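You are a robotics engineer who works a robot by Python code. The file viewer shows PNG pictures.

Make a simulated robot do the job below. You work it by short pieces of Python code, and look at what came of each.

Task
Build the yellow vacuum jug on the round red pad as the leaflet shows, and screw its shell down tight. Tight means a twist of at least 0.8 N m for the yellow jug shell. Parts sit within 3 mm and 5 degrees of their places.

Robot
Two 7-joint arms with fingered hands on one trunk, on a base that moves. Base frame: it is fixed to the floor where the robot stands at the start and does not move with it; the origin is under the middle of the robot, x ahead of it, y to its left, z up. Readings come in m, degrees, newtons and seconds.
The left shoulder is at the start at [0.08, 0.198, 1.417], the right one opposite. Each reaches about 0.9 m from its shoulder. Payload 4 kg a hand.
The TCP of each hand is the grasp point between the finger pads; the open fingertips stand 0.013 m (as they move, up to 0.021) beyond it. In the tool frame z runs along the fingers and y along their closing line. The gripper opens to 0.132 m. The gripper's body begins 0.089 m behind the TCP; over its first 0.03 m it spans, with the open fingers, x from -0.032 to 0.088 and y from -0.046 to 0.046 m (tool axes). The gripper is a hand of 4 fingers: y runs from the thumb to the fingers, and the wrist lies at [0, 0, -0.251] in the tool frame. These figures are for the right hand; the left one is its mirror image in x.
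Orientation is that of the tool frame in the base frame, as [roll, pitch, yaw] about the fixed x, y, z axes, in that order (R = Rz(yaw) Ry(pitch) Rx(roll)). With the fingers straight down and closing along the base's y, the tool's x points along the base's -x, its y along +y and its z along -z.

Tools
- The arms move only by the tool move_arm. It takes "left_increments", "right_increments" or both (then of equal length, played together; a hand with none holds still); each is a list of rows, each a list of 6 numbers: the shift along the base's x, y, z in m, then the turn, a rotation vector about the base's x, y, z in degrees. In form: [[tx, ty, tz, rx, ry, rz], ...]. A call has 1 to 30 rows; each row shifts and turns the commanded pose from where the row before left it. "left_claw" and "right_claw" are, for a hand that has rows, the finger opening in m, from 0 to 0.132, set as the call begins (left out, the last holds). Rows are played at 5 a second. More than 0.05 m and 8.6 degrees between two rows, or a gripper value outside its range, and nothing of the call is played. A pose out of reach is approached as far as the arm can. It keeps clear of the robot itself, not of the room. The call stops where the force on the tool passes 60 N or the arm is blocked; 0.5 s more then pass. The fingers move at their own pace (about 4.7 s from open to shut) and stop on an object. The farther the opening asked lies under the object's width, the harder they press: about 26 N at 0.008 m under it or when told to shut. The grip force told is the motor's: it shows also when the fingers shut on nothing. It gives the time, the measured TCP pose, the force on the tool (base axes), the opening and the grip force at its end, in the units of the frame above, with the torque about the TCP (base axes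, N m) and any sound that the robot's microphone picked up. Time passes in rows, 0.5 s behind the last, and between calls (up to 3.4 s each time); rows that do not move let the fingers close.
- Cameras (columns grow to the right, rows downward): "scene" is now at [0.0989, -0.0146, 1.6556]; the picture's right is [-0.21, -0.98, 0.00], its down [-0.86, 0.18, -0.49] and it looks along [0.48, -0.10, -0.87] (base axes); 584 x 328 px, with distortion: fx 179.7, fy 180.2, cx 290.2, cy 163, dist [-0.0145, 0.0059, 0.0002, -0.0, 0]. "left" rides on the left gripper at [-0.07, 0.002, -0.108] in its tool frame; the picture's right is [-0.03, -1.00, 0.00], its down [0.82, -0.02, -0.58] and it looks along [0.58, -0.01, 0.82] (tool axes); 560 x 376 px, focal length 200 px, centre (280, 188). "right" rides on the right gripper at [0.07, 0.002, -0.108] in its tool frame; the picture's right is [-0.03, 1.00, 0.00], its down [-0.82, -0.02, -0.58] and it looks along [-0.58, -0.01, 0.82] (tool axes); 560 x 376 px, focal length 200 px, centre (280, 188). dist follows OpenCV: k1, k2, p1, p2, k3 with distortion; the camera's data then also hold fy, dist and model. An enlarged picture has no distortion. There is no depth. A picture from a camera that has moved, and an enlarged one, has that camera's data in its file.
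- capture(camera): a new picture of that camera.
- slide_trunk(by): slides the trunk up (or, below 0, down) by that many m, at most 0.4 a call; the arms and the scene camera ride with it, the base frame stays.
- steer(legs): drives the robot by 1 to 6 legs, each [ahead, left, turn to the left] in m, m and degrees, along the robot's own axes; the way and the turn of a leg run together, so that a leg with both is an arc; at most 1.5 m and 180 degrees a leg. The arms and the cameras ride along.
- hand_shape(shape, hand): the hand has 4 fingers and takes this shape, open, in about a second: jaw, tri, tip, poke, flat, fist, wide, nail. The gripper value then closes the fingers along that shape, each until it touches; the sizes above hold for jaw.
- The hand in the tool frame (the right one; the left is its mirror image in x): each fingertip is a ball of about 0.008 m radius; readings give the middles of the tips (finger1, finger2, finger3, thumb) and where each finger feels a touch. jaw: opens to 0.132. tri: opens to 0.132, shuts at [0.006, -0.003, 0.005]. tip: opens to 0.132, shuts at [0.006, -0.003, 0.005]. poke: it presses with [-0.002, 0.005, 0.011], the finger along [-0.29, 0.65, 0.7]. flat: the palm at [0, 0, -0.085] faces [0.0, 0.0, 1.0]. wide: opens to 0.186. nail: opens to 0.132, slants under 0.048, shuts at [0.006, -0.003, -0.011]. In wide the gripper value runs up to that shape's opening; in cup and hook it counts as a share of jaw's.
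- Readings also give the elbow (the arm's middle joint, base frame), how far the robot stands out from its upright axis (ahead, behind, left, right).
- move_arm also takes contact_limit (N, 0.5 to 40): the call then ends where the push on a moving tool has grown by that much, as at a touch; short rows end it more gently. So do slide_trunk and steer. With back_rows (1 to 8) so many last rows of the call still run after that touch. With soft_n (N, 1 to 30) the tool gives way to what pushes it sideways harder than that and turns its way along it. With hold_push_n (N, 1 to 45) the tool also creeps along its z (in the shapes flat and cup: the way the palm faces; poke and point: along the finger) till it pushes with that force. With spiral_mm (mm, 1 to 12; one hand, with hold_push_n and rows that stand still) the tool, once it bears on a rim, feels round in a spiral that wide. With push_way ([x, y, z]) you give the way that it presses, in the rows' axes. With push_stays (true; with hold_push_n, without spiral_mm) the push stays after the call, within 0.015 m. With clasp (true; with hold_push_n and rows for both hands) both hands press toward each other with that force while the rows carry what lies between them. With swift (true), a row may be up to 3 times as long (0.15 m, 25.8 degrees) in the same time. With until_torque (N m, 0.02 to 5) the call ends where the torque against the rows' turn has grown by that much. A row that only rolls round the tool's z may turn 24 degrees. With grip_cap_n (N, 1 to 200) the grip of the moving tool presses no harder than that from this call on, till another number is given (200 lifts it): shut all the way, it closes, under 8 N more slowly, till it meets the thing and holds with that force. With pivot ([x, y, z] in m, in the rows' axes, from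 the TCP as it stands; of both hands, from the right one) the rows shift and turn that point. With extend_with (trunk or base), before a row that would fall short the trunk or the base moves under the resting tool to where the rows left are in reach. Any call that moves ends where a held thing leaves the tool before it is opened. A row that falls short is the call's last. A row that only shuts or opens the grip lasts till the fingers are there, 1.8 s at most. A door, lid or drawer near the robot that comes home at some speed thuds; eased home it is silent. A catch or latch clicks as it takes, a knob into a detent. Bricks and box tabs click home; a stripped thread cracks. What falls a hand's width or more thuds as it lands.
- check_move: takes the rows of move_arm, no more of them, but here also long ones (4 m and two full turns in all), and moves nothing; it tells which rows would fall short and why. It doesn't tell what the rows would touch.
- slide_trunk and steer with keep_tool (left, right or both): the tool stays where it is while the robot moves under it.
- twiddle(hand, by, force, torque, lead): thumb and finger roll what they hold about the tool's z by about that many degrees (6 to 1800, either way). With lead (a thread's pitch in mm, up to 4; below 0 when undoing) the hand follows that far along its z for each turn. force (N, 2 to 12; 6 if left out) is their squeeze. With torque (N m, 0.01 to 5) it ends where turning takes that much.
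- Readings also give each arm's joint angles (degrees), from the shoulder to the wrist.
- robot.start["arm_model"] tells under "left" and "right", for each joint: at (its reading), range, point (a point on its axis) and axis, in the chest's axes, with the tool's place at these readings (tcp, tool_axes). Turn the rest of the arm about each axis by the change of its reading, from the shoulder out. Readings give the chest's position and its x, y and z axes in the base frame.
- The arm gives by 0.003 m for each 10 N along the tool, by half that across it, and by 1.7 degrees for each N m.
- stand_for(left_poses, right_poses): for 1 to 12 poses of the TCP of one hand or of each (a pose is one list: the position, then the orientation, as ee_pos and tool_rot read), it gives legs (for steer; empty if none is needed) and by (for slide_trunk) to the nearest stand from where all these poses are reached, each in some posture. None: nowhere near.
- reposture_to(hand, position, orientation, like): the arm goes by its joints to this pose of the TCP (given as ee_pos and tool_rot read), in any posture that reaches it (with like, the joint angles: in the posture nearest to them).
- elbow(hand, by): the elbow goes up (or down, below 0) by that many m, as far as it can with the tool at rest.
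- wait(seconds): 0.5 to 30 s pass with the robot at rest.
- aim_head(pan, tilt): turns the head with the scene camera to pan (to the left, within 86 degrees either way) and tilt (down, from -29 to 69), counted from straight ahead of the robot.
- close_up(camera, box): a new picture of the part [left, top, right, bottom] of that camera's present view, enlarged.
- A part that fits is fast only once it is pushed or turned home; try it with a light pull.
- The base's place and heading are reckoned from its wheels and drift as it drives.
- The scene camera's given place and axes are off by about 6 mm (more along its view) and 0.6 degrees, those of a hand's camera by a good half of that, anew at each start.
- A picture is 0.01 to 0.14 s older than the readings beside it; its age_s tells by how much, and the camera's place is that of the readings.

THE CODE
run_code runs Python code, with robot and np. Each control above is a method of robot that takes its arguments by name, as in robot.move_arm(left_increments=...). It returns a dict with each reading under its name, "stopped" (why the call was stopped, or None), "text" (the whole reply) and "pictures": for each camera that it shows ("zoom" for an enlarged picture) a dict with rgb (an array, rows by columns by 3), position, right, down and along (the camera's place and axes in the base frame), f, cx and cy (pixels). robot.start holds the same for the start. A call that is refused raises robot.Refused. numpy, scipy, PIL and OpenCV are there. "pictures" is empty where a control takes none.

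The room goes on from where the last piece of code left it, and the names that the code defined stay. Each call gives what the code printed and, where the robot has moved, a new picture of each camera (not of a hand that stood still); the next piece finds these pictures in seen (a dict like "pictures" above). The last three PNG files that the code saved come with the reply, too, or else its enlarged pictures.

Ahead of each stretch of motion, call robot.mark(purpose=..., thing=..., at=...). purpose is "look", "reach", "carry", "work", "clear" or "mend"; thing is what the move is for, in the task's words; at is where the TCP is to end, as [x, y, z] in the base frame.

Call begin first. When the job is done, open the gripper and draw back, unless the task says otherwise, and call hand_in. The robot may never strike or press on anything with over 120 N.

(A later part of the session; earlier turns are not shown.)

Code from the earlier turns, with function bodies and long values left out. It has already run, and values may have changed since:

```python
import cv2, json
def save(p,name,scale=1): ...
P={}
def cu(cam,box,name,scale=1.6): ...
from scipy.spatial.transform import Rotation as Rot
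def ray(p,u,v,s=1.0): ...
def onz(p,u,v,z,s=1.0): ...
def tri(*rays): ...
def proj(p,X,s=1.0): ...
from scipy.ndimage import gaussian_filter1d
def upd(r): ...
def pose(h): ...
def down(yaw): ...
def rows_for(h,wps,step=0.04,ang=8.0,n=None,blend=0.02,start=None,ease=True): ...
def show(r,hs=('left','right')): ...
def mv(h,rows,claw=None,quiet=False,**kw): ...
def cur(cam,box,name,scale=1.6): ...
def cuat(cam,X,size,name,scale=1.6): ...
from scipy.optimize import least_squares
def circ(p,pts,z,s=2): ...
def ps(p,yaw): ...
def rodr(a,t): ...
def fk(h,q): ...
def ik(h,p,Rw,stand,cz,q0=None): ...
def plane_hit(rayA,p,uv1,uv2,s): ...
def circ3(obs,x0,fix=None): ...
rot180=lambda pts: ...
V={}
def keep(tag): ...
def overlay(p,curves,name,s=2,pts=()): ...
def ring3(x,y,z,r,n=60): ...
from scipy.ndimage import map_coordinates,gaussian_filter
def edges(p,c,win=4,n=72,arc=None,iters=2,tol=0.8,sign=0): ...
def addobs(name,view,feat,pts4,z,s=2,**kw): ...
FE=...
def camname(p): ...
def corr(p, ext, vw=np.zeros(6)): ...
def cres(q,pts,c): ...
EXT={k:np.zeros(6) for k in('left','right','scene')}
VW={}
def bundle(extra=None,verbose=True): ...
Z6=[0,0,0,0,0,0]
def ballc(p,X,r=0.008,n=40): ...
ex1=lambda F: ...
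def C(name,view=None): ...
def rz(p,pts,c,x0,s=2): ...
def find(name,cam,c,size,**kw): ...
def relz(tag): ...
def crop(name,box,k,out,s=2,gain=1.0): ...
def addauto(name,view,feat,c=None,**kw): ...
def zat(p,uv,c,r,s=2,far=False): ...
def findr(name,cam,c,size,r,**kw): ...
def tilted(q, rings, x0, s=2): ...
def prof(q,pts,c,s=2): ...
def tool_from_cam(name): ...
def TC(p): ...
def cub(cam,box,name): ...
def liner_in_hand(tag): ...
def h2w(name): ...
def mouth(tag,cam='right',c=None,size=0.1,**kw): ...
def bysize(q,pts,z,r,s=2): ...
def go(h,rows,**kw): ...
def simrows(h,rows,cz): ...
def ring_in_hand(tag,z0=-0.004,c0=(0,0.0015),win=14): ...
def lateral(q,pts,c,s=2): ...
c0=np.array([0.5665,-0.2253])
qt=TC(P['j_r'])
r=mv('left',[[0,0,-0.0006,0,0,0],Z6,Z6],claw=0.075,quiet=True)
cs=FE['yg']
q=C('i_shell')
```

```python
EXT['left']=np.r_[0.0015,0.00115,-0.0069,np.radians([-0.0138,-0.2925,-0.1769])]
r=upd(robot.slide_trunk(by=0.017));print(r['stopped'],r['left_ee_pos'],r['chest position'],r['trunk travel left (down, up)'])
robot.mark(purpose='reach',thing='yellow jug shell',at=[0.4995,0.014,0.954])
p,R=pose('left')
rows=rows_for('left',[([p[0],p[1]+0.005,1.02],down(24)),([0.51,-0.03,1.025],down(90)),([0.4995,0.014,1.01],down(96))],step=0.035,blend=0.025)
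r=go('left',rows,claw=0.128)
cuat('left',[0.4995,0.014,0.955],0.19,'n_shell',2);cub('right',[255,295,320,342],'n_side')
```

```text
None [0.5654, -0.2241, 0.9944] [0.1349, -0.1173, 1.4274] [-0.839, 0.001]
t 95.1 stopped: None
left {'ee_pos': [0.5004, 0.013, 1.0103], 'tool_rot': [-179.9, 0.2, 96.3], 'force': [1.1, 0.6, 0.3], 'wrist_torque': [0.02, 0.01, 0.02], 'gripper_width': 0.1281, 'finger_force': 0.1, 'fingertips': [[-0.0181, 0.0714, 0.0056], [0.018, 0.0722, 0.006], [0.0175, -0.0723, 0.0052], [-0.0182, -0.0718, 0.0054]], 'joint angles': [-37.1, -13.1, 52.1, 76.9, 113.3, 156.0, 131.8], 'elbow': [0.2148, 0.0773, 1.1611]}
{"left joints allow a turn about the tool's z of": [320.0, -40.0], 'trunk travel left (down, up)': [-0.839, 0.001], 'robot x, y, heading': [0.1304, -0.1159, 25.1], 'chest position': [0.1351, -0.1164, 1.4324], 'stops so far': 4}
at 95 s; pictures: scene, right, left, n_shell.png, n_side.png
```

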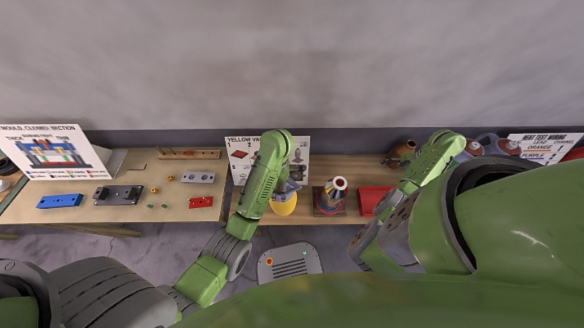

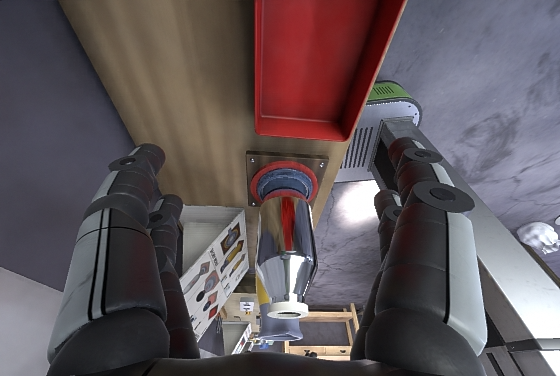

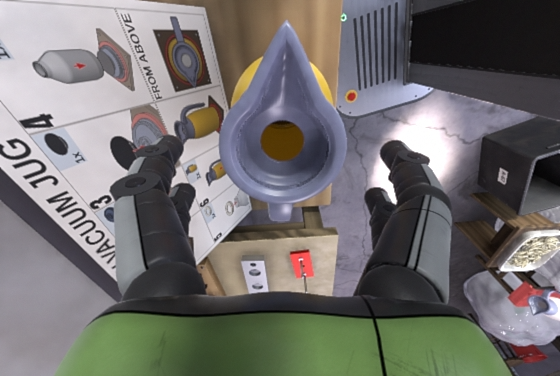

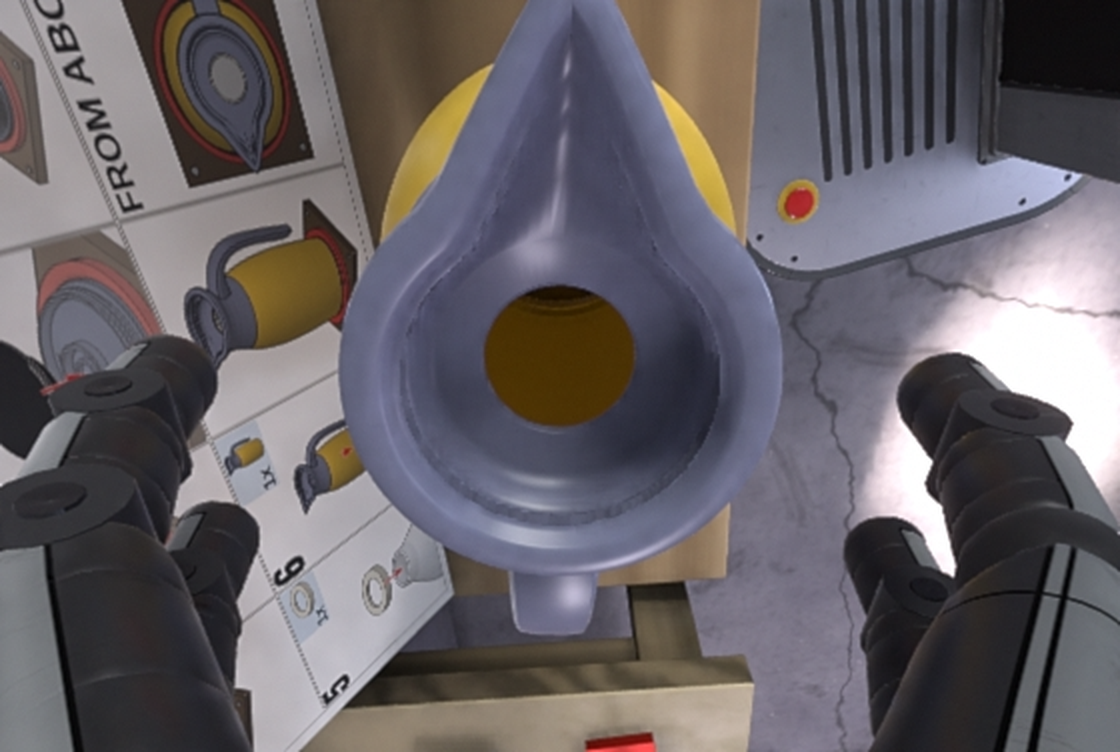

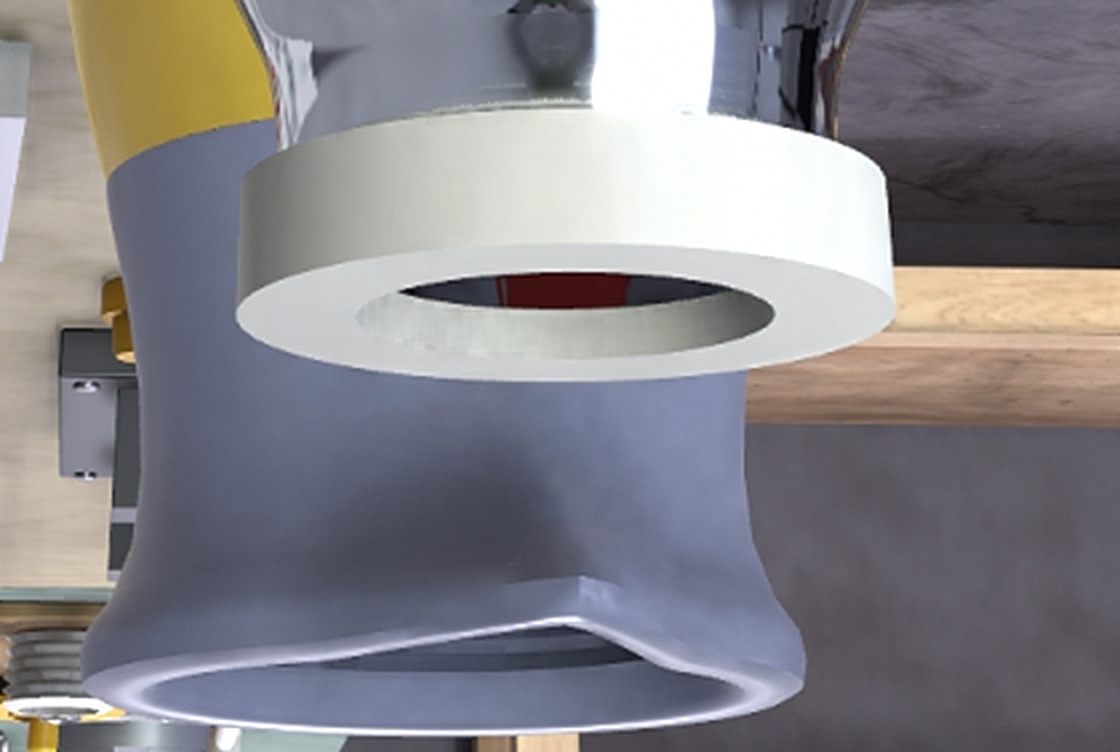

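```python
keep('n')
L=lateral(C('n_side','none'),[(107,180),(139,450),(744,445),(130,550),(754,545),(80,670),(806,660)],cs);print(L)
print('ring',lateral(C('n_side','none'),[(236,313),(897,310)],c0))
q=C('n_shell','none');rimpts=[(339,360),(782,368),(362,462),(420,532),(500,570),(620,566),(700,532),(762,455)]
print('rim',circ(q,rimpts,0.972),'hole',circ(q,[(484,355),(635,357),(560,284),(560,427)],0.945))
qt=TC(P['n_shell']);print('rim in hand',circ(qt,rimpts,0.972-1.0103),'hole',circ(qt,[(484,355),(635,357),(560,284),(560,427)],0.945-1.0103))
sl=dict(seen['left']);sl['cam']='left';print('spout',onz(TC(sl),287,21,-0.04),'handle',onz(qt,552,634,-0.06,2))
g=np.array([0.4995,0.014,0.954])
wps=[(g+[0,0,0.09],down(96)),([0.565,0.005,1.125],down(96)),([0.625,-0.035,1.205],down(94)),([0.637,-0.085,1.243],down(90)),([0.61,-0.16,1.243],down(86)),([0.566,-0.225,1.243],down(80))]
carry=rows_for('left',wps,step=0.024,blend=0.02,start=(g,down(96)))
pre=rows_for('left',[(g,down(96))],n=1)
print(len(carry),robot.check_move(left_increments=pre+carry+[[0,0,-0.265,0,0,0]])['text']);simrows('left',pre+carry+[[0,0,-0.1,0,0,0],[0,0,-0.165,0,0,0]],1.43)
```

```text
[[ 0.0543  0.9089]
 [ 0.0469  0.9449]
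 [-0.0459  0.9444]
 [ 0.0475  0.9575]
 [-0.0465  0.957 ]
 [ 0.0539  0.9721]
 [-0.0532  0.9711]]
ring [[ 0.0293  0.971 ]
 [-0.0306  0.9712]]
rim (array([0.499 , 0.0145]), 0.0534, 0.00043) hole (array([0.4992, 0.013 ]), 0.0207, 8e-05)
rim in hand (array([0.0028, 0.0007]), 0.053, 0.00043) hole (array([0.0014, 0.0007]), 0.0206, 5e-05)
spout [-0.0847  0.001  -0.04  ] handle [ 0.1002  0.0012 -0.06  ]
23 every row is in reach
left fingertips at the last pose, as now bent (base frame): [[0.634, -0.255, 0.972], [0.64, -0.219, 0.972], [0.498, -0.194, 0.973], [0.492, -0.231, 0.973]]
[0.4995 0.014  0.954 ] [-37  -9  38  81 125 142 143] 0.0
[0.4995 0.014  0.9659] [-37 -12  45  77 124 143 143] 0.0
[0.4995 0.014  0.9898] [-37 -17  57  70 123 144 141] 0.0
[0.4995 0.014  1.0136] [-37 -19  65  66 120 148 139] 0.0
[0.5005 0.0139 1.0371] [-37 -20  72  63 117 152 135] 0.0
[0.5104 0.0125 1.0573] [-37 -19  76  58 114 155 132] 0.0
[0.5252 0.0105 1.0758] [-37 -15  78  53 112 157 130] 0.0
[0.5402 0.0084 1.0943] [-37 -11  80  47 111 159 129] 0.0
[0.5551 0.0063 1.1128] [-37  -6  82  41 109 160 127] 0.0
[0.5694 0.0017 1.1309] [-37   0  82  35 109 161 127] 0.0
[ 0.5828 -0.0068  1.1487] [-38   5  82  30 108 161 127] 0.0
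[ 0.596  -0.0157  1.1664] [-38  12  81  25 108 162 126] 0.0
[ 0.6093 -0.0246  1.1841] [-39  18  78  21 108 162 126] 0.0
[ 0.6218 -0.0343  1.2015] [-40  25  75  18 107 162 126] 0.0
[ 0.6286 -0.0503  1.2166] [-41  31  72  15 107 163 126] 0.0
[ 0.6331 -0.0689  1.2307] [-43  36  69  13 106 164 125] 0.0
[ 0.6345 -0.0885  1.2415] [-45  40  66  12 106 164 126] 0.0
[ 0.6278 -0.1105  1.243 ] [-47  40  65  12 106 164 127] 0.0
[ 0.6197 -0.1329  1.243 ] [-50  41  64  13 106 164 128] 0.0
[ 0.6112 -0.1551  1.243 ] [-52  42  63  13 106 164 130] 0.0
[ 0.5994 -0.1756  1.243 ] [-55  41  64  13 106 164 130] 0.0
[ 0.586  -0.1954  1.243 ] [-57  41  64  13 106 164 131] 0.0
[ 0.5727 -0.2151  1.243 ] [-60  41  64  13 106 164 131] 0.0
[ 0.566 -0.225  1.243] [-61  41  64  13 106 164 132] 0.0
[ 0.566 -0.225  1.143] [-61  30  53  31 117 152 143] 0.0
[ 0.566 -0.225  0.978] [-61  33  17  51 136 126 162] 0.0
at 95 s; pictures: scene
```

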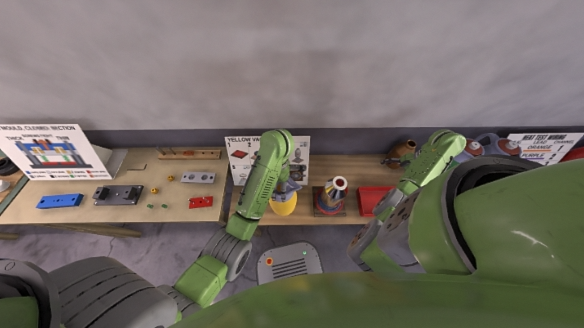

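```python
r=mv('left',rows_for('left',[([0.4992,0.0147,0.951],down(96))],step=0.02),claw=0.115,quiet=True);print(r['left_ee_pos'],r['left_tool_rot'],r['left_force'],r.get('left_touch'))
def shell_in_hand(tag,z0=-0.006):
    z=cub('left',[170,60,395,280],tag+'_h');qt=TC(z)
    pts,c=edges(qt,[0,0,z0,0.0207],win=12,iters=4,sign=1);o=qt['position'];a=o+(c[:3]-o)*0.0207/c[3];print('hole',c,a,len(pts))
    pts2,c2=edges(qt,[c[0],c[1],z0+0.027,0.0533],win=6,iters=3,arc=[(215,255),(285,325),(130,160),(20,50)]);print('rim',c2,len(pts2))
    overlay(qt,[ring3(*c),ring3(*c2)],tag+'_h',pts=np.r_[pts,pts2]);return c,c2
c=shell_in_hand('o')
r=mv('left',[Z6]*4,claw=0.06,grip_cap_n=26)
c=shell_in_hand('p');cub('right',[235,150,340,355],'p_side')
```

```text
[0.4985, 0.0141, 0.9517] [179.9, -0.1, 96.3] [0.3, -0.4, -0.2] None
hole [-0.0011 -0.0007 -0.006   0.02  ] [ 0.0015 -0.0006 -0.0104] 63
rim [ 0.     -0.0005  0.021   0.0533] 19
t 98.2 stopped: None
left {'ee_pos': [0.4982, 0.0144, 0.9514], 'tool_rot': [179.5, 0.1, 96.3], 'force': [-0.3, -0.6, -0.2], 'mean force': [0.34, -0.03, 0.02], 'wrist_torque': [0.03, -0.11, -0.02], 'gripper_width': 0.0797, 'finger_force': 25.9, 'fingertips': [[-0.0185, 0.0474, 0.0051], [0.0179, 0.0484, 0.0048], [0.0182, -0.0447, 0.005], [-0.018, -0.0472, 0.0047]], 'touch': [[-0.0173, 0.0447, 0.0045], [0.0176, 0.0433, 0.0048], [0.0169, -0.0403, 0.0042], [-0.0165, -0.0465, -0.0191]], 'joint angles': [-37.2, -13.0, 44.9, 76.7, 126.9, 138.7, 145.7], 'elbow': [0.1989, 0.0794, 1.1421]}
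{"left joints allow a turn about the tool's z of": [330.0, -30.0], 'trunk travel left (down, up)': [-0.839, 0.001], 'robot x, y, heading': [0.1304, -0.1159, 25.1], 'chest position': [0.1344, -0.1162, 1.4276], 'stops so far': 4}
hole [-0.0006 -0.0014 -0.006   0.0202] [ 0.0013 -0.0014 -0.0091] 64
rim [ 0.0002 -0.0018  0.021   0.0536] 17
at 98 s; pictures: scene, left, o_h.png, p_h.png, p_side.png
```

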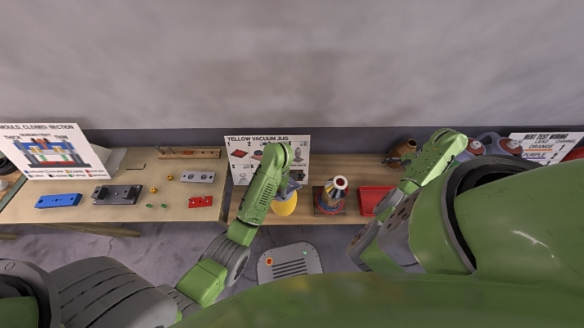

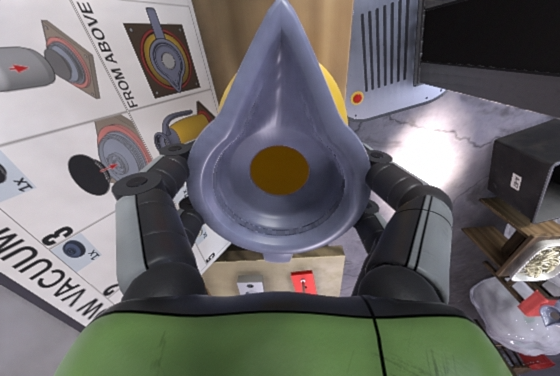

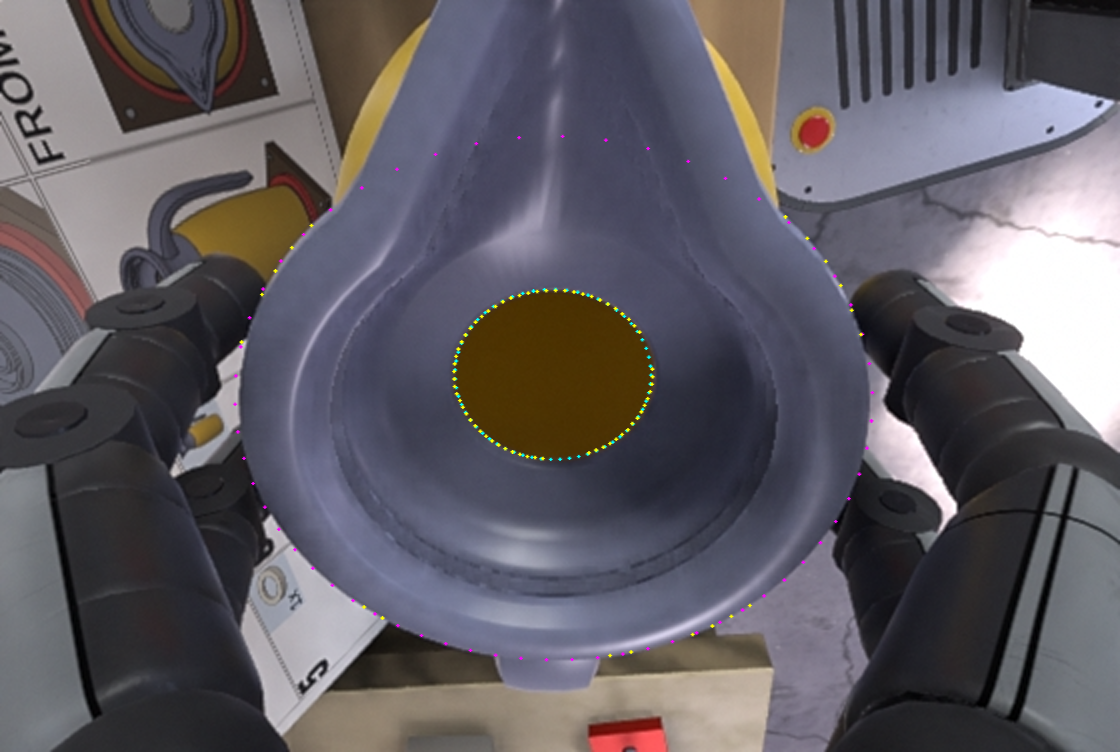

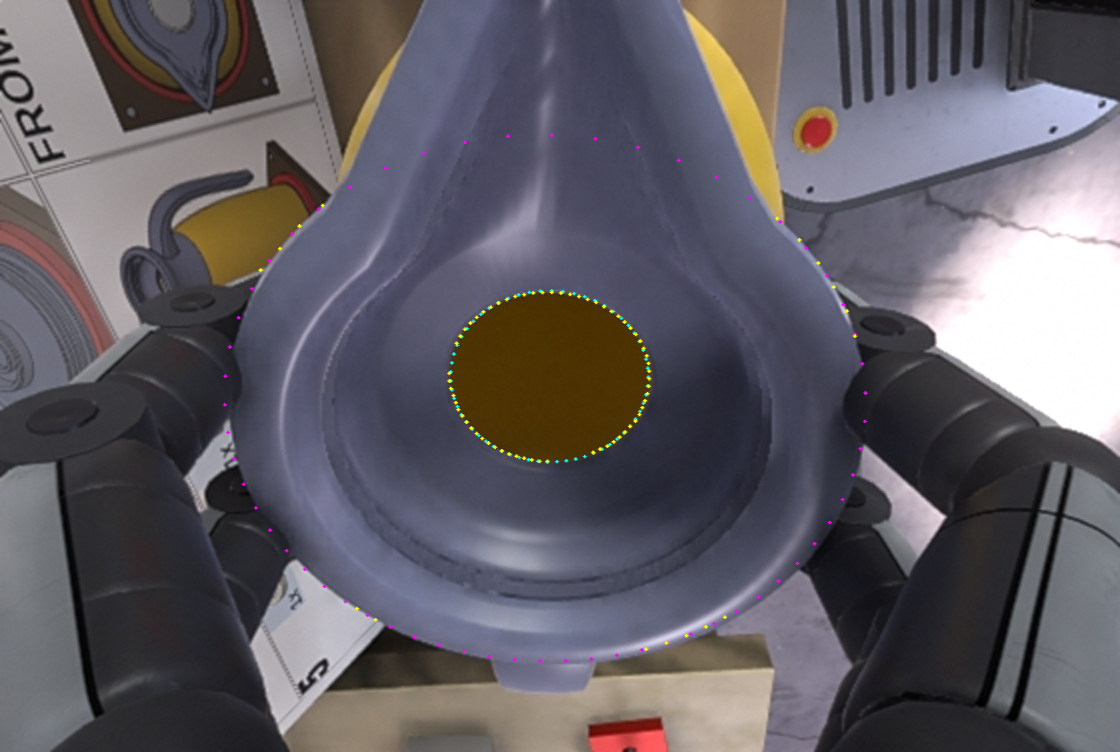

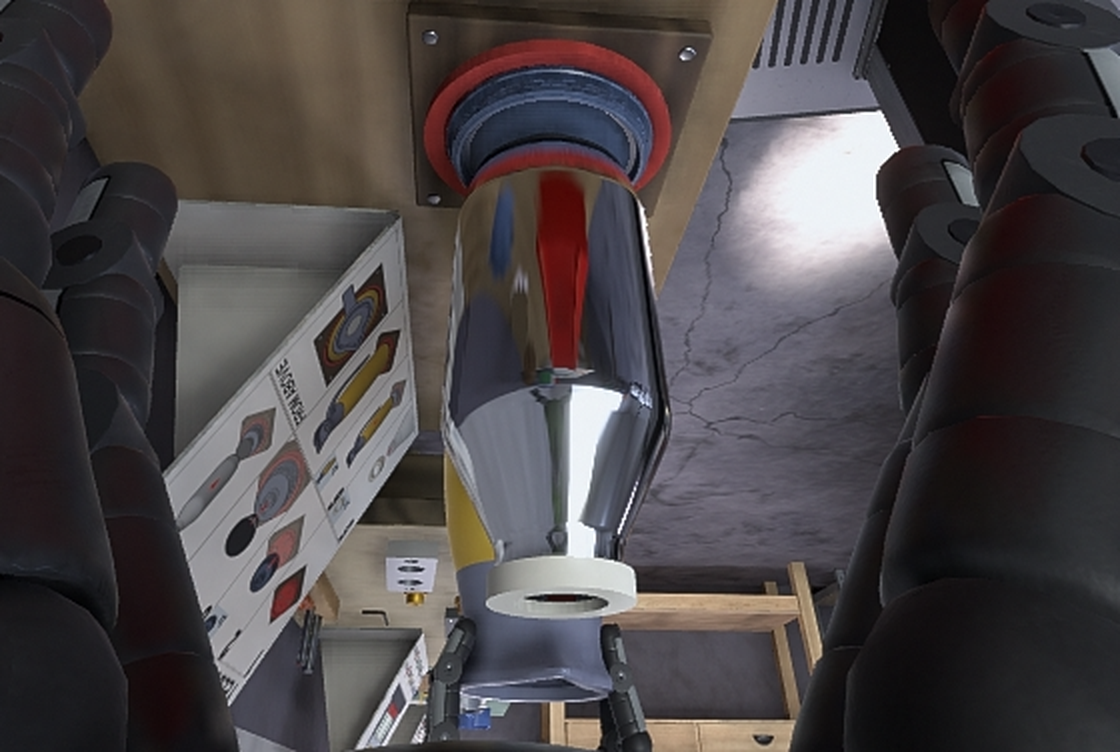

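```python
robot.mark(purpose='carry',thing='yellow jug shell',at=[0.566,-0.225,0.985])
r=mv('left',[[0,0,0.005,0,0,0],[0,0,0.012,0,0,0]])
c=shell_in_hand('q')
if not r['stopped'] and r['left_finger_force']>15 and r['left_gripper_width']>0.07:
    p,R=pose('left')
    wps=[([0.505,0.014,1.03],down(96)),([0.585,0.003,1.12],down(96)),([0.642,-0.04,1.20],down(94)),([0.65,-0.085,1.238],down(90)),([0.635,-0.13,1.238],down(87))]
    r=go('left',rows_for('left',wps,step=0.022,blend=0.025))
    c=shell_in_hand('r');cub('right',[190,270,350,365],'r_side');cuat('scene',[0.6,-0.17,1.05],0.4,'r_s',2)
```

```text
t 99.2 stopped: None
left {'ee_pos': [0.4978, 0.0139, 0.9689], 'tool_rot': [179.8, 0.0, 96.2], 'force': [0.1, -0.8, -1.8], 'wrist_torque': [-0.04, -0.01, -0.02], 'gripper_width': 0.0797, 'finger_force': 25.8, 'fingertips': [[-0.0185, 0.0474, 0.0051], [0.0179, 0.0484, 0.0048], [0.0182, -0.0447, 0.005], [-0.018, -0.0472, 0.0047]], 'touch': [[-0.0171, 0.0448, 0.0035], [0.017, 0.0426, 0.0039], [0.0169, -0.0412, 0.0042], [-0.0171, -0.0465, -0.0192]], 'joint angles': [-37.2, -14.0, 48.5, 76.3, 123.7, 143.1, 142.4], 'elbow': [0.2054, 0.0768, 1.1451]}
{"left joints allow a turn about the tool's z of": [330.0, -40.0], 'trunk travel left (down, up)': [-0.839, 0.001], 'robot x, y, heading': [0.1304, -0.1159, 25.1], 'chest position': [0.1343, -0.1163, 1.4276], 'stops so far': 4}
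hole [-0.0007 -0.0013 -0.006   0.0201] [ 0.0013 -0.0013 -0.0094] 54
rim [-0.0015 -0.0018  0.021   0.0524] 18
t 103.7 stopped: None
left {'ee_pos': [0.6364, -0.1276, 1.2368], 'tool_rot': [180.0, 0.0, 86.8], 'force': [-0.7, 0.2, -2.1], 'wrist_torque': [-0.03, -0.01, 0.0], 'gripper_width': 0.0796, 'finger_force': 25.6, 'fingertips': [[-0.0185, 0.0474, 0.0051], [0.0179, 0.0484, 0.0048], [0.0182, -0.0447, 0.005], [-0.0179, -0.0463, 0.0054]], 'touch': [[-0.0166, 0.0438, 0.0047], [0.0175, 0.043, 0.0037], [0.0171, -0.0412, 0.0034], [-0.0171, -0.0466, -0.0179]], 'joint angles': [-48.4, 43.0, 61.6, 11.6, 112.6, 156.6, 132.9], 'elbow': [0.3684, -0.008, 1.3894]}
{"left joints allow a turn about the tool's z of": [310.0, -40.0], 'trunk travel left (down, up)': [-0.839, 0.001], 'robot x, y, heading': [0.1304, -0.116, 25.1], 'chest position': [0.1359, -0.1179, 1.4334], 'stops so far': 4}
hole [-0.0005 -0.0015 -0.006   0.0201] [ 0.0017 -0.0015 -0.0096] 63
rim [ 0.0002 -0.0007  0.021   0.0544] 21
at 104 s; pictures: scene, left, r_h.png, r_side.png, r_s.png
```

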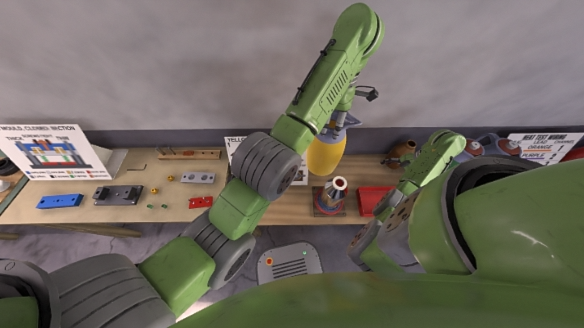

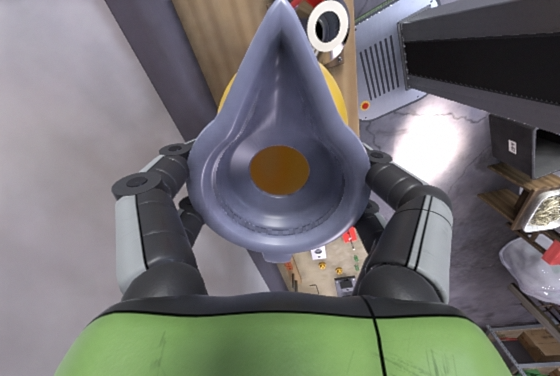

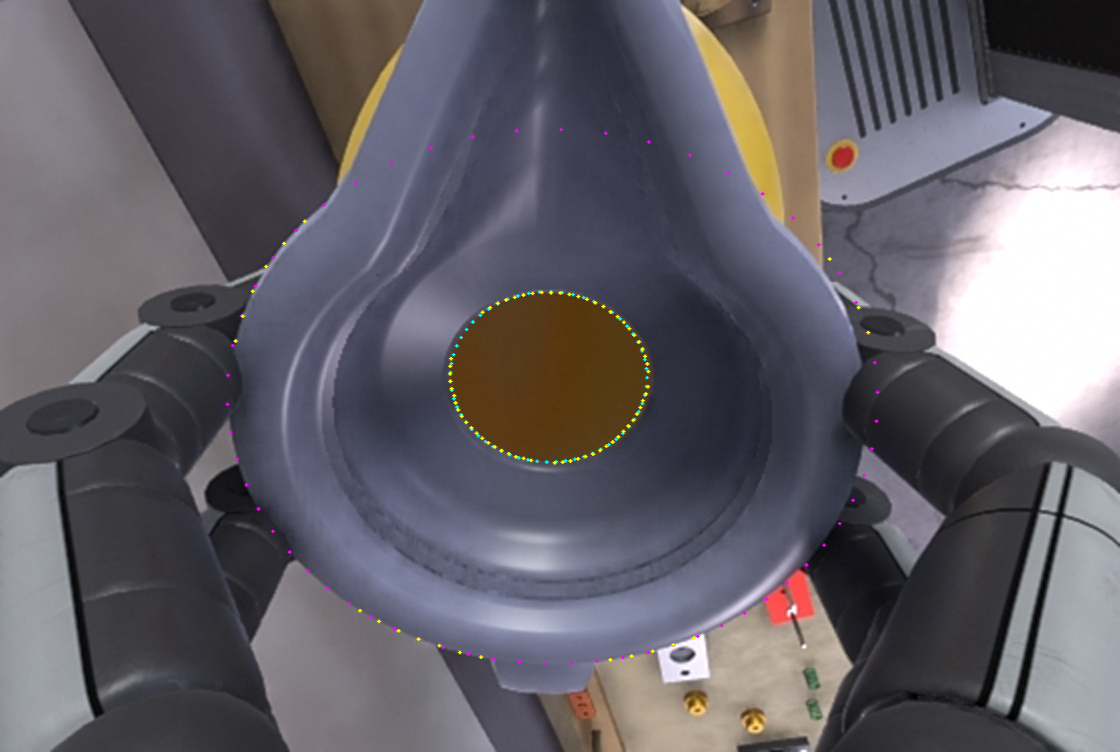

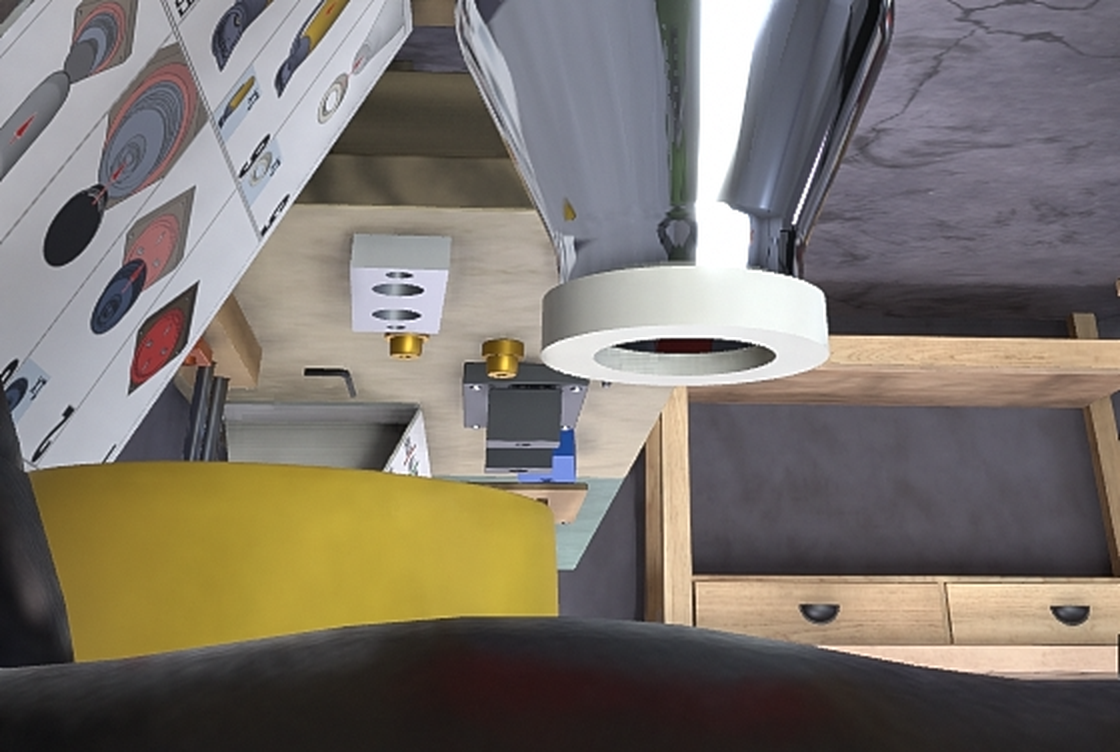

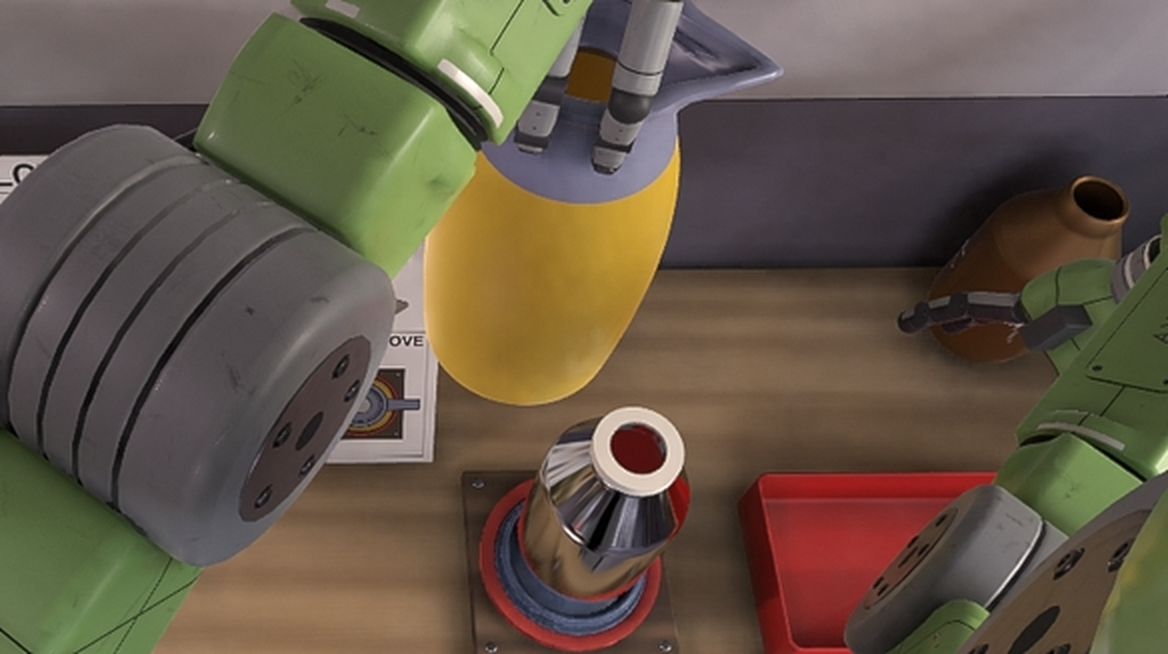

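```python
keep('r')
from scipy.interpolate import CubicSpline
def ypts(p,n=160):
    a=np.asarray(p['rgb']).astype(float);k=3
    a=cv2.resize(gaussian_filter(a,(0.6,0.6,0)),None,fx=k,fy=k,interpolation=cv2.INTER_CUBIC)
    R_,G_,B_=a[...,0],a[...,1],a[...,2];ys=(R_+G_)/2-B_*1.15
    core=((B_<0.47*R_)&(G_>0.68*R_)&(R_>95)).astype(np.uint8);core=cv2.morphologyEx(core,cv2.MORPH_OPEN,np.ones((7,7),np.uint8))
    cs_,_=cv2.findContours(core,cv2.RETR_EXTERNAL,cv2.CHAIN_APPROX_NONE);out=[];H,W=core.shape
    for c in cs_:
        if cv2.contourArea(c)<2500: continue
        c=gaussian_filter1d(c[:,0,:].astype(float),6,axis=0,mode='wrap');T=np.roll(c,-3,0)-np.roll(c,3,0);N=np.c_[T[:,1],-T[:,0]];N/=np.linalg.norm(N,axis=1)[:,None]+1e-9
        s=np.arange(-9,9.1,0.5)
        for u,nn in zip(c[::6],N[::6]):
            if not(14<u[0]<W-14 and 14<u[1]<H-14): continue
            pr=np.stack([map_coordinates(a[...,j],[u[1]+s*nn[1],u[0]+s*nn[0]],order=1) for j in range(3)],1)
            g=np.linalg.norm(gaussian_filter1d(pr,2,axis=0,order=1),axis=1);out.append((u+s[g.argmax()]*nn+.5)/k-.5)
    out=np.array(out);return out[::max(1,len(out)//n)]
HK=np.array([0,0.04,0.09,0.14,0.18,0.207]);PROF=np.array([0.063,0.068,0.071,0.069,0.062,0.054])
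def sil(q,pts,bot,n,prof):
    d=np.array(q['along'])+((pts[:,:1]-q['cx'])*np.array(q['right'])+(pts[:,1:]-q['cy'])*np.array(q['down']))/q['f'];d/=np.linalg.norm(d,axis=1)[:,None]
    o=q['position']-bot;sp=CubicSpline(HK,prof);t0=(n*0.1-o)@d.T
    def sd(t):
        X=o+d[:,None,:]*t[...,None];h=X@n;rad=np.sqrt(np.maximum((X**2).sum(-1)-h*h,0));return np.maximum(np.maximum(rad-sp(np.clip(h,0,0.207)),-h),h-0.215)
    t=t0[:,None]+np.linspace(-0.14,0.14,57);idx=np.arange(len(pts))
    for w in (0.005,0.0005,0.00005,0.000005):
        tb=t[idx,sd(t).argmin(1)];t=tb[:,None]+np.linspace(-w,w,21)
    return sd(t).min(1)
P['P_full']=V['P_right'];P['R_full']=V['R_right'];P['C_full']=V['C_right']
ups=[(C(n),ypts(P[n])) for n in ['B_shellR','P_full','C_full']]+[(C(n,'none'),ypts(P[n])) for n in ['i_shell','B_shellL','c_m','e_m','n_side']]
def f(x): return np.concatenate([sil(q,pt,np.array([x[0],x[1],0.7025]),np.array([0,0,1.]),x[2:]) for q,pt in ups])*1000
x=np.r_[0.499,0.014,PROF]
for fs in (2,0.7): sol=least_squares(f,x,loss='arctan',f_scale=fs,x_scale=1e-3,diff_step=None,jac='3-point');x=sol.x
print(x,np.mean(np.abs(sol.fun)<1));PROF=x[2:];SH0=x[:2]
def drawshell(q,bot,n,name,pts=()):
    a=np.cross(n,[1,0,0]);a/=np.linalg.norm(a);b=np.cross(n,a);t=np.linspace(0,2*np.pi,60);sp=CubicSpline(HK,PROF)
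    overlay(q,[bot+n*h+sp(h)*(np.outer(np.cos(t),a)+np.outer(np.sin(t),b)) for h in (0,0.05,0.1,0.15,0.207)],name,pts=pts)
drawshell(ups[0][0],np.r_[SH0,0.7025],np.array([0,0,1.]),'t1',ups[0][1])
drawshell(ups[3][0],np.r_[SH0,0.7025],np.array([0,0,1.]),'t2',ups[3][1])
```

```text
[0.4995 0.0148 0.0652 0.0677 0.0689 0.0622 0.0606 0.0376] 0.35304659498207885
at 104 s; pictures: t1.png, t2.png
```

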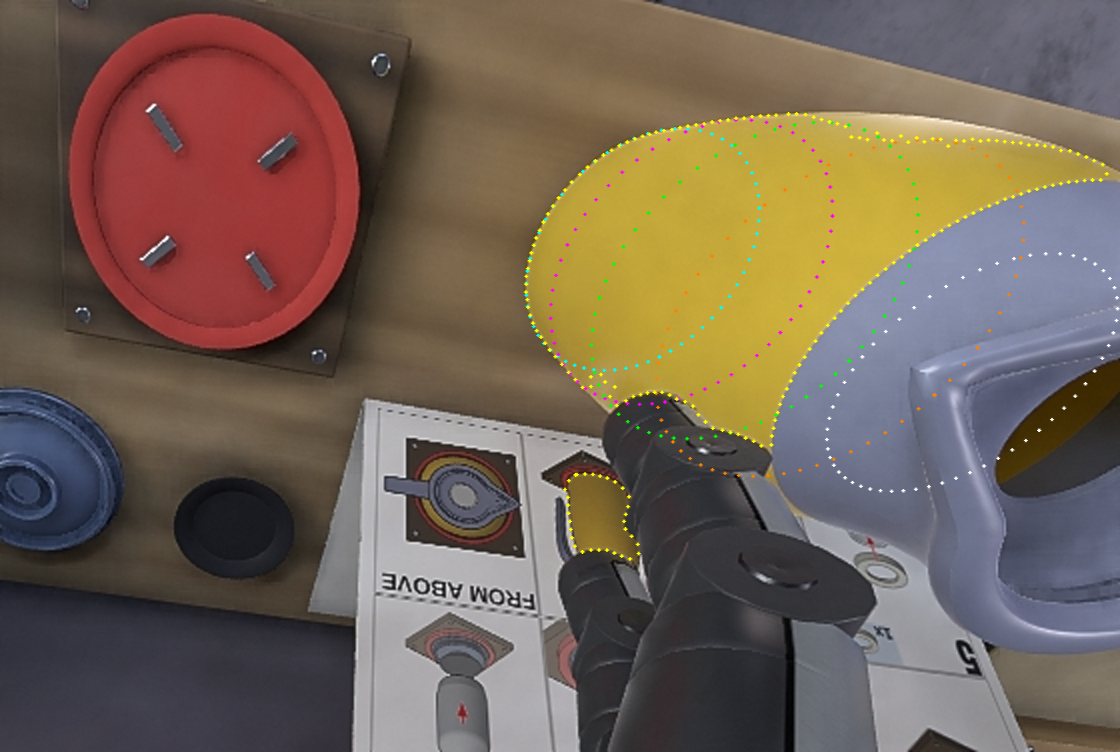

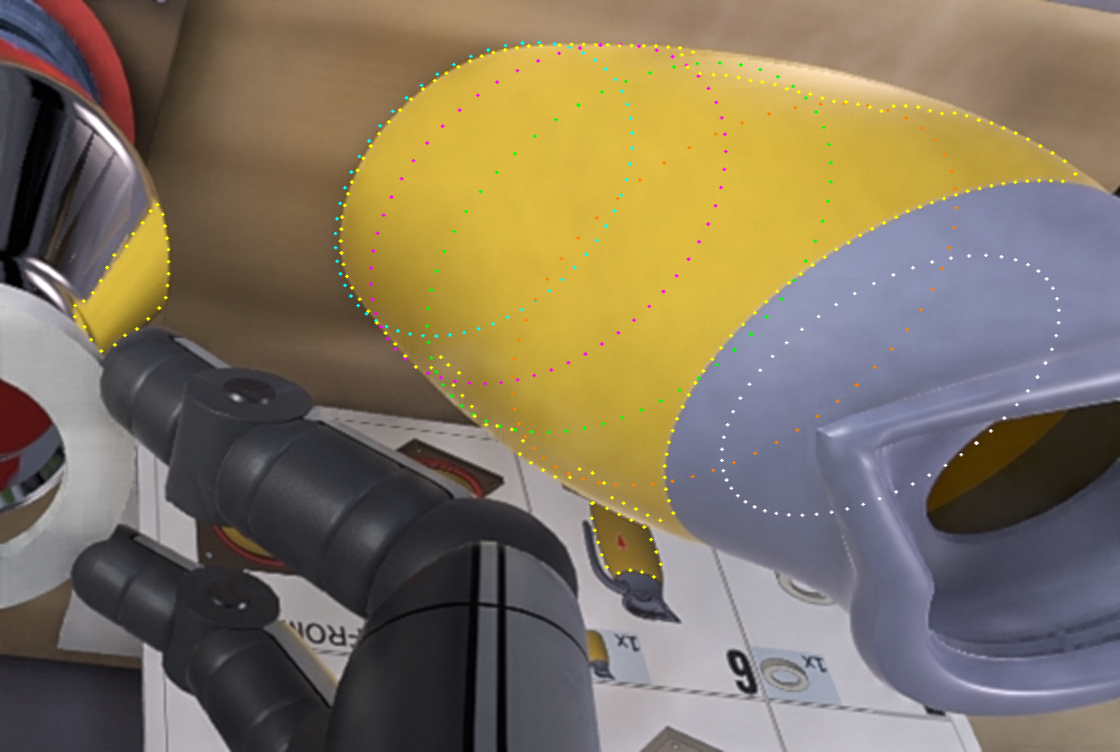

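```python
def nat(pts,s=2): return (np.array(pts,float)+.5)/s-.5
ups=[(C('B_shellR'),nat([(526,285),(545,212),(590,163),(625,143),(535,328),(570,372),(605,408),(700,124),(780,114),(860,112),(940,120),(1020,136),(1080,156),(1115,172)])),
(C('i_shell','none'),nat([(341,240),(365,150),(420,88),(480,55),(352,290),(400,347),(470,418),(550,472),(620,510),(680,537),(560,44),(660,47),(760,58),(860,78),(950,108),(1030,146),(1090,181)])),
(C('n_side','none'),nat([(72,2),(80,70),(92,130),(106,177)])),(C('B_shellL'),nat([(3,133),(100,103),(200,80),(300,64),(390,57),(460,80),(520,125),(560,175),(575,225)]))]
def f(x): return np.r_[np.concatenate([sil(q,pt,np.array([x[0],x[1],0.7025])+x[8+3*i:11+3*i],np.array([0,0,1.]),x[2:8]) for i,(q,pt) in enumerate(ups)])/0.0003,x[8:]/0.0015,(x[7]-0.0542)/0.0003,(x[:2]-[0.4992,0.0142])/0.001,(x[2:8]-[0.064,0.068,0.071,0.069,0.062,0.054])/0.003]
sol=least_squares(f,np.r_[0.499,0.014,0.064,0.068,0.071,0.069,0.062,0.054,np.zeros(12)],x_scale=1e-3);print(sol.x,np.std(sol.fun));PROF=sol.x[2:8];SH0=sol.x[:2]
def silpts(q,bot,n,win=5,hmax=0.2):
    a=np.cross(n,[1,0,0]);a/=np.linalg.norm(a);b=np.cross(n,a);t=np.linspace(0,2*np.pi,120);sp=CubicSpline(HK,PROF)
    U=proj(q,np.concatenate([bot+n*h+sp(h)*(np.outer(np.cos(t),a)+np.outer(np.sin(t),b)) for h in np.linspace(0,hmax,25)]))
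    hull=cv2.convexHull(U.astype(np.float32))[:,0].astype(float);hull=np.r_[hull,hull[:1]];L=np.r_[0,np.cumsum(np.linalg.norm(np.diff(hull,axis=0),axis=1))]
    ss=np.arange(0,L[-1],5.);c=np.c_[np.interp(ss,L,hull[:,0]),np.interp(ss,L,hull[:,1])];T=np.roll(c,-1,0)-np.roll(c,1,0);N=np.c_[T[:,1],-T[:,0]];N/=np.linalg.norm(N,axis=1)[:,None];N*=np.sign(((c-c.mean(0))*N).sum(1))[:,None]
    img=gaussian_filter(np.asarray(q['rgb']).astype(float),(0.6,0.6,0));H,W=img.shape[:2];s=np.arange(-win-4,win+4.01,0.25);out=[]
    isy=lambda v:v[2]<0.62*v[0] and v[1]>0.66*v[0] and v[0]>70
    for u,nn in zip(c,N):
        if not(win+4<u[0]<W-win-5 and 2<u[1]<H-3): continue
        pr=np.stack([map_coordinates(img[...,j],[u[1]+s*nn[1],u[0]+s*nn[0]],order=1,mode='nearest') for j in range(3)],1)
        g=np.linalg.norm(gaussian_filter1d(pr,2,axis=0,order=1),axis=1);i=16+g[16:-16].argmax()
        if 16<i<len(s)-17 and g[i]>1.5 and isy(pr[i-14]) and not(pr[i+14][2]<0.4*pr[i+14][0] and pr[i+14][1]>0.7*pr[i+14][0]): out.append(u+s[i]*nn)
    return np.array(out).reshape(-1,2)
# tilt in the hand from the left camera, against the upright picture
def inhand(name,hole):
    qt=TC(P[name]);x=np.zeros(2)
    for win in (7,4):
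        def bn(x):
            n=np.array([x[0],x[1],1.]);n/=np.linalg.norm(n);return np.array(hole)-n*0.243,n
        pts=silpts(qt,*bn(x),win=win);x=least_squares(lambda x:sil(qt,pts,*bn(x),PROF)*1000,x,loss='cauchy',f_scale=0.5,x_scale=0.01).x
    print(name,'tilt deg',np.degrees(x),'bottom',bn(x)[0],len(pts));drawshell(qt,*bn(x),'t1',pts);return bn(x)
inhand('o_h',[-0.0011,-0.0007,-0.006]);inhand('p_h',[-0.0006,-0.0014,-0.006]);bh,nh=inhand('r_h',[-0.0005,-0.0015,-0.006])
Rm,t=h2w('r_h');bw=Rm@bh+t;nw=Rm@nh;print(t,bw,nw)
q=C('r_side','none');drawshell(q,bw,nw,'t2')
print('lat',lateral(q,[(551,503),(556,560),(558,612)],bw[:2]))
print('scene ring',circ(P['r_s'],[(592,445),(685,447),(637,407),(640,486)],0.9713),'pad',circ(P['r_s'],[(483,545),(662,575),(590,641),(530,480),(510,610)],0.7268))
```

```text
[ 0.4988  0.0152  0.0644  0.0672  0.07    0.068   0.062   0.0543  0.0004 -0.0013 -0.0014 -0.0001  0.0016 -0.0022 -0.     -0.0001 -0.0004 -0.0012
  0.002   0.0022] 1.0720108278634515
o_h tilt deg [-1.0053 -0.0446] bottom [ 0.0032 -0.0005 -0.249 ] 32
p_h tilt deg [-0.1136 -1.0404] bottom [-0.0001  0.003  -0.249 ] 32
r_h tilt deg [ 0.0979 -1.1792] bottom [-0.0009  0.0035 -0.2489] 36
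[ 0.6348 -0.1302  1.2376] [ 0.6307 -0.1313  0.9886] [0.0228 0.002  0.9997]
lat [[-0.0606  0.9878]
 [-0.0621  0.9986]
 [-0.0629  1.008 ]]
scene ring (array([ 0.565 , -0.2254]), 0.0295, 0.00116) pad (array([ 0.5695, -0.2274]), 0.0747, 0.00104)
at 104 s; pictures: t1.png, t2.png
```

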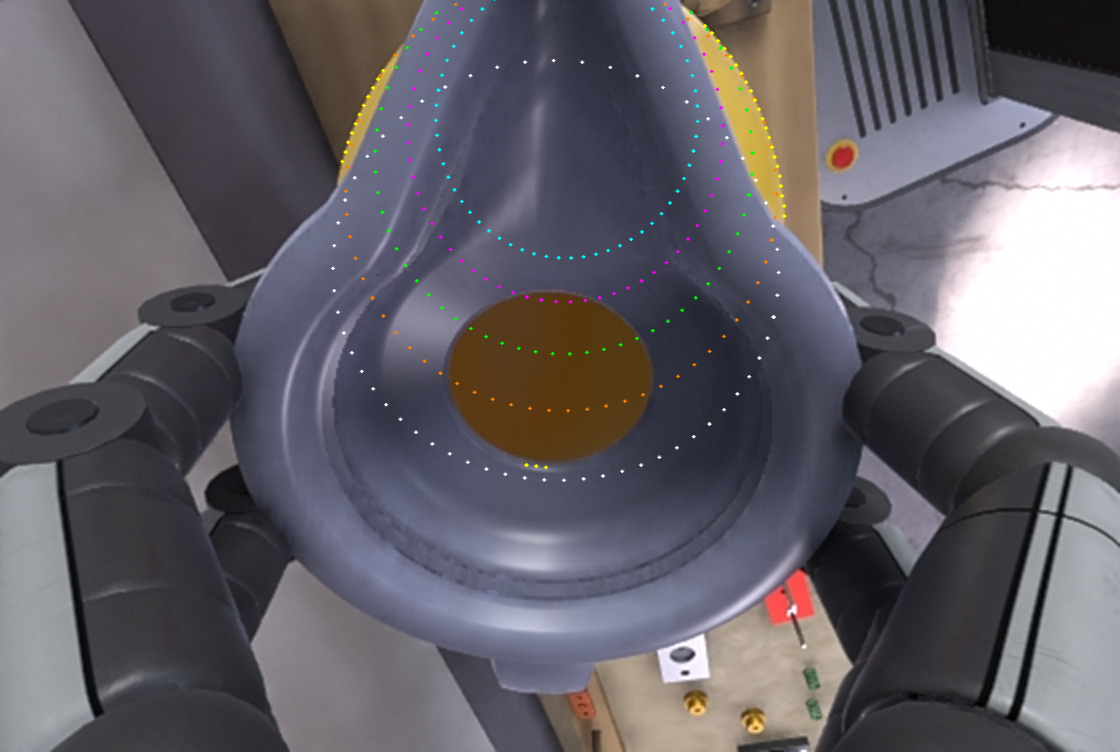

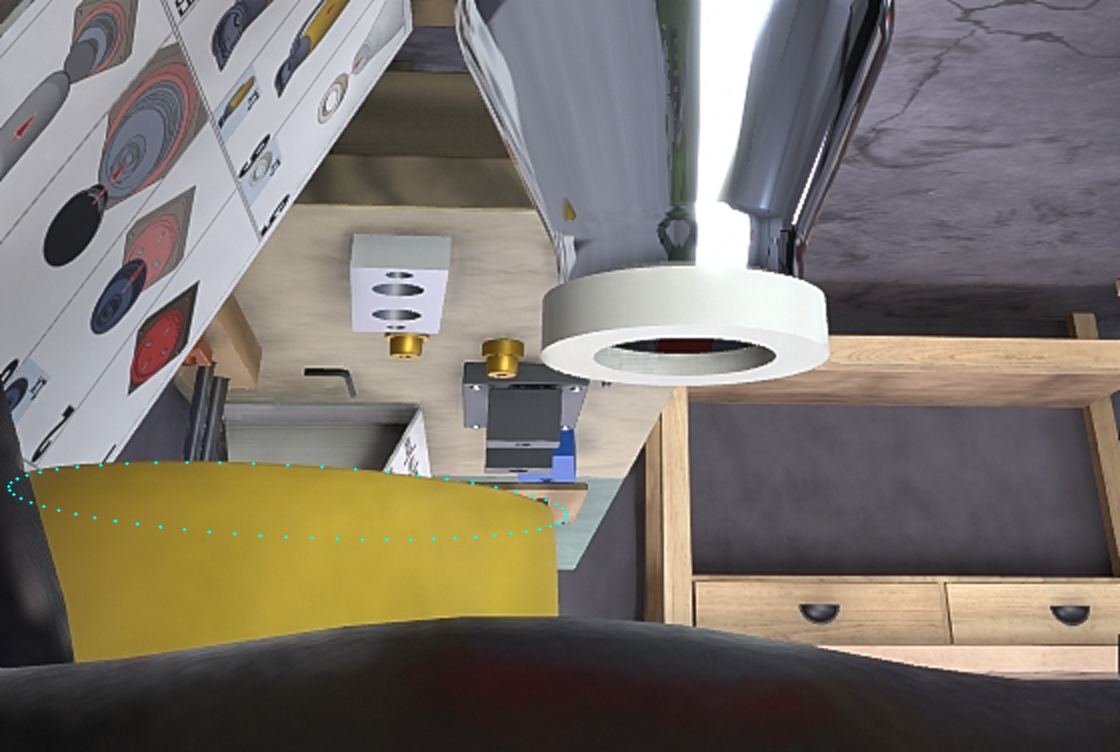

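```python
p,R=pose('left');Rc=Rot.from_rotvec([0.6,-1.0,0],degrees=True)*R
rz_=lambda a:Rot.from_euler('z',a,degrees=True)
wps=[([0.605,-0.178,1.237],rz_(-4)*Rc),([0.5655,-0.225,1.237],rz_(-8)*Rc),([0.5655,-0.225,1.18],rz_(-10)*Rc)]
r=go('left',rows_for('left',wps,step=0.02,blend=0.008))
cub('right',[215,150,360,360],'s_side');cuat('scene',[0.566,-0.225,0.93],0.36,'s_s',2)
```

```text
t 106.1 stopped: None
left {'ee_pos': [0.5667, -0.2269, 1.1813], 'tool_rot': [179.2, -0.9, 77.0], 'force': [1.0, 0.1, -1.7], 'wrist_torque': [0.0, 0.01, 0.01], 'gripper_width': 0.0796, 'finger_force': 26.1, 'fingertips': [[-0.0185, 0.0474, 0.0051], [0.0179, 0.0484, 0.0048], [0.0182, -0.0447, 0.005], [-0.0179, -0.0463, 0.0054]], 'touch': [[-0.0169, 0.0441, 0.0039], [0.0168, 0.0429, 0.0039], [0.0168, -0.0405, 0.0049], [-0.0175, -0.0461, -0.0185]], 'joint angles': [-61.4, 31.8, 62.6, 20.9, 114.6, 152.8, 138.8], 'elbow': [0.3265, -0.0545, 1.336]}
{"left joints allow a turn about the tool's z of": [320.0, -40.0], 'trunk travel left (down, up)': [-0.839, 0.001], 'robot x, y, heading': [0.1304, -0.1159, 25.1], 'chest position': [0.1366, -0.1171, 1.4298], 'stops so far': 4}
at 106 s; pictures: scene, left, s_side.png, s_s.png
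```

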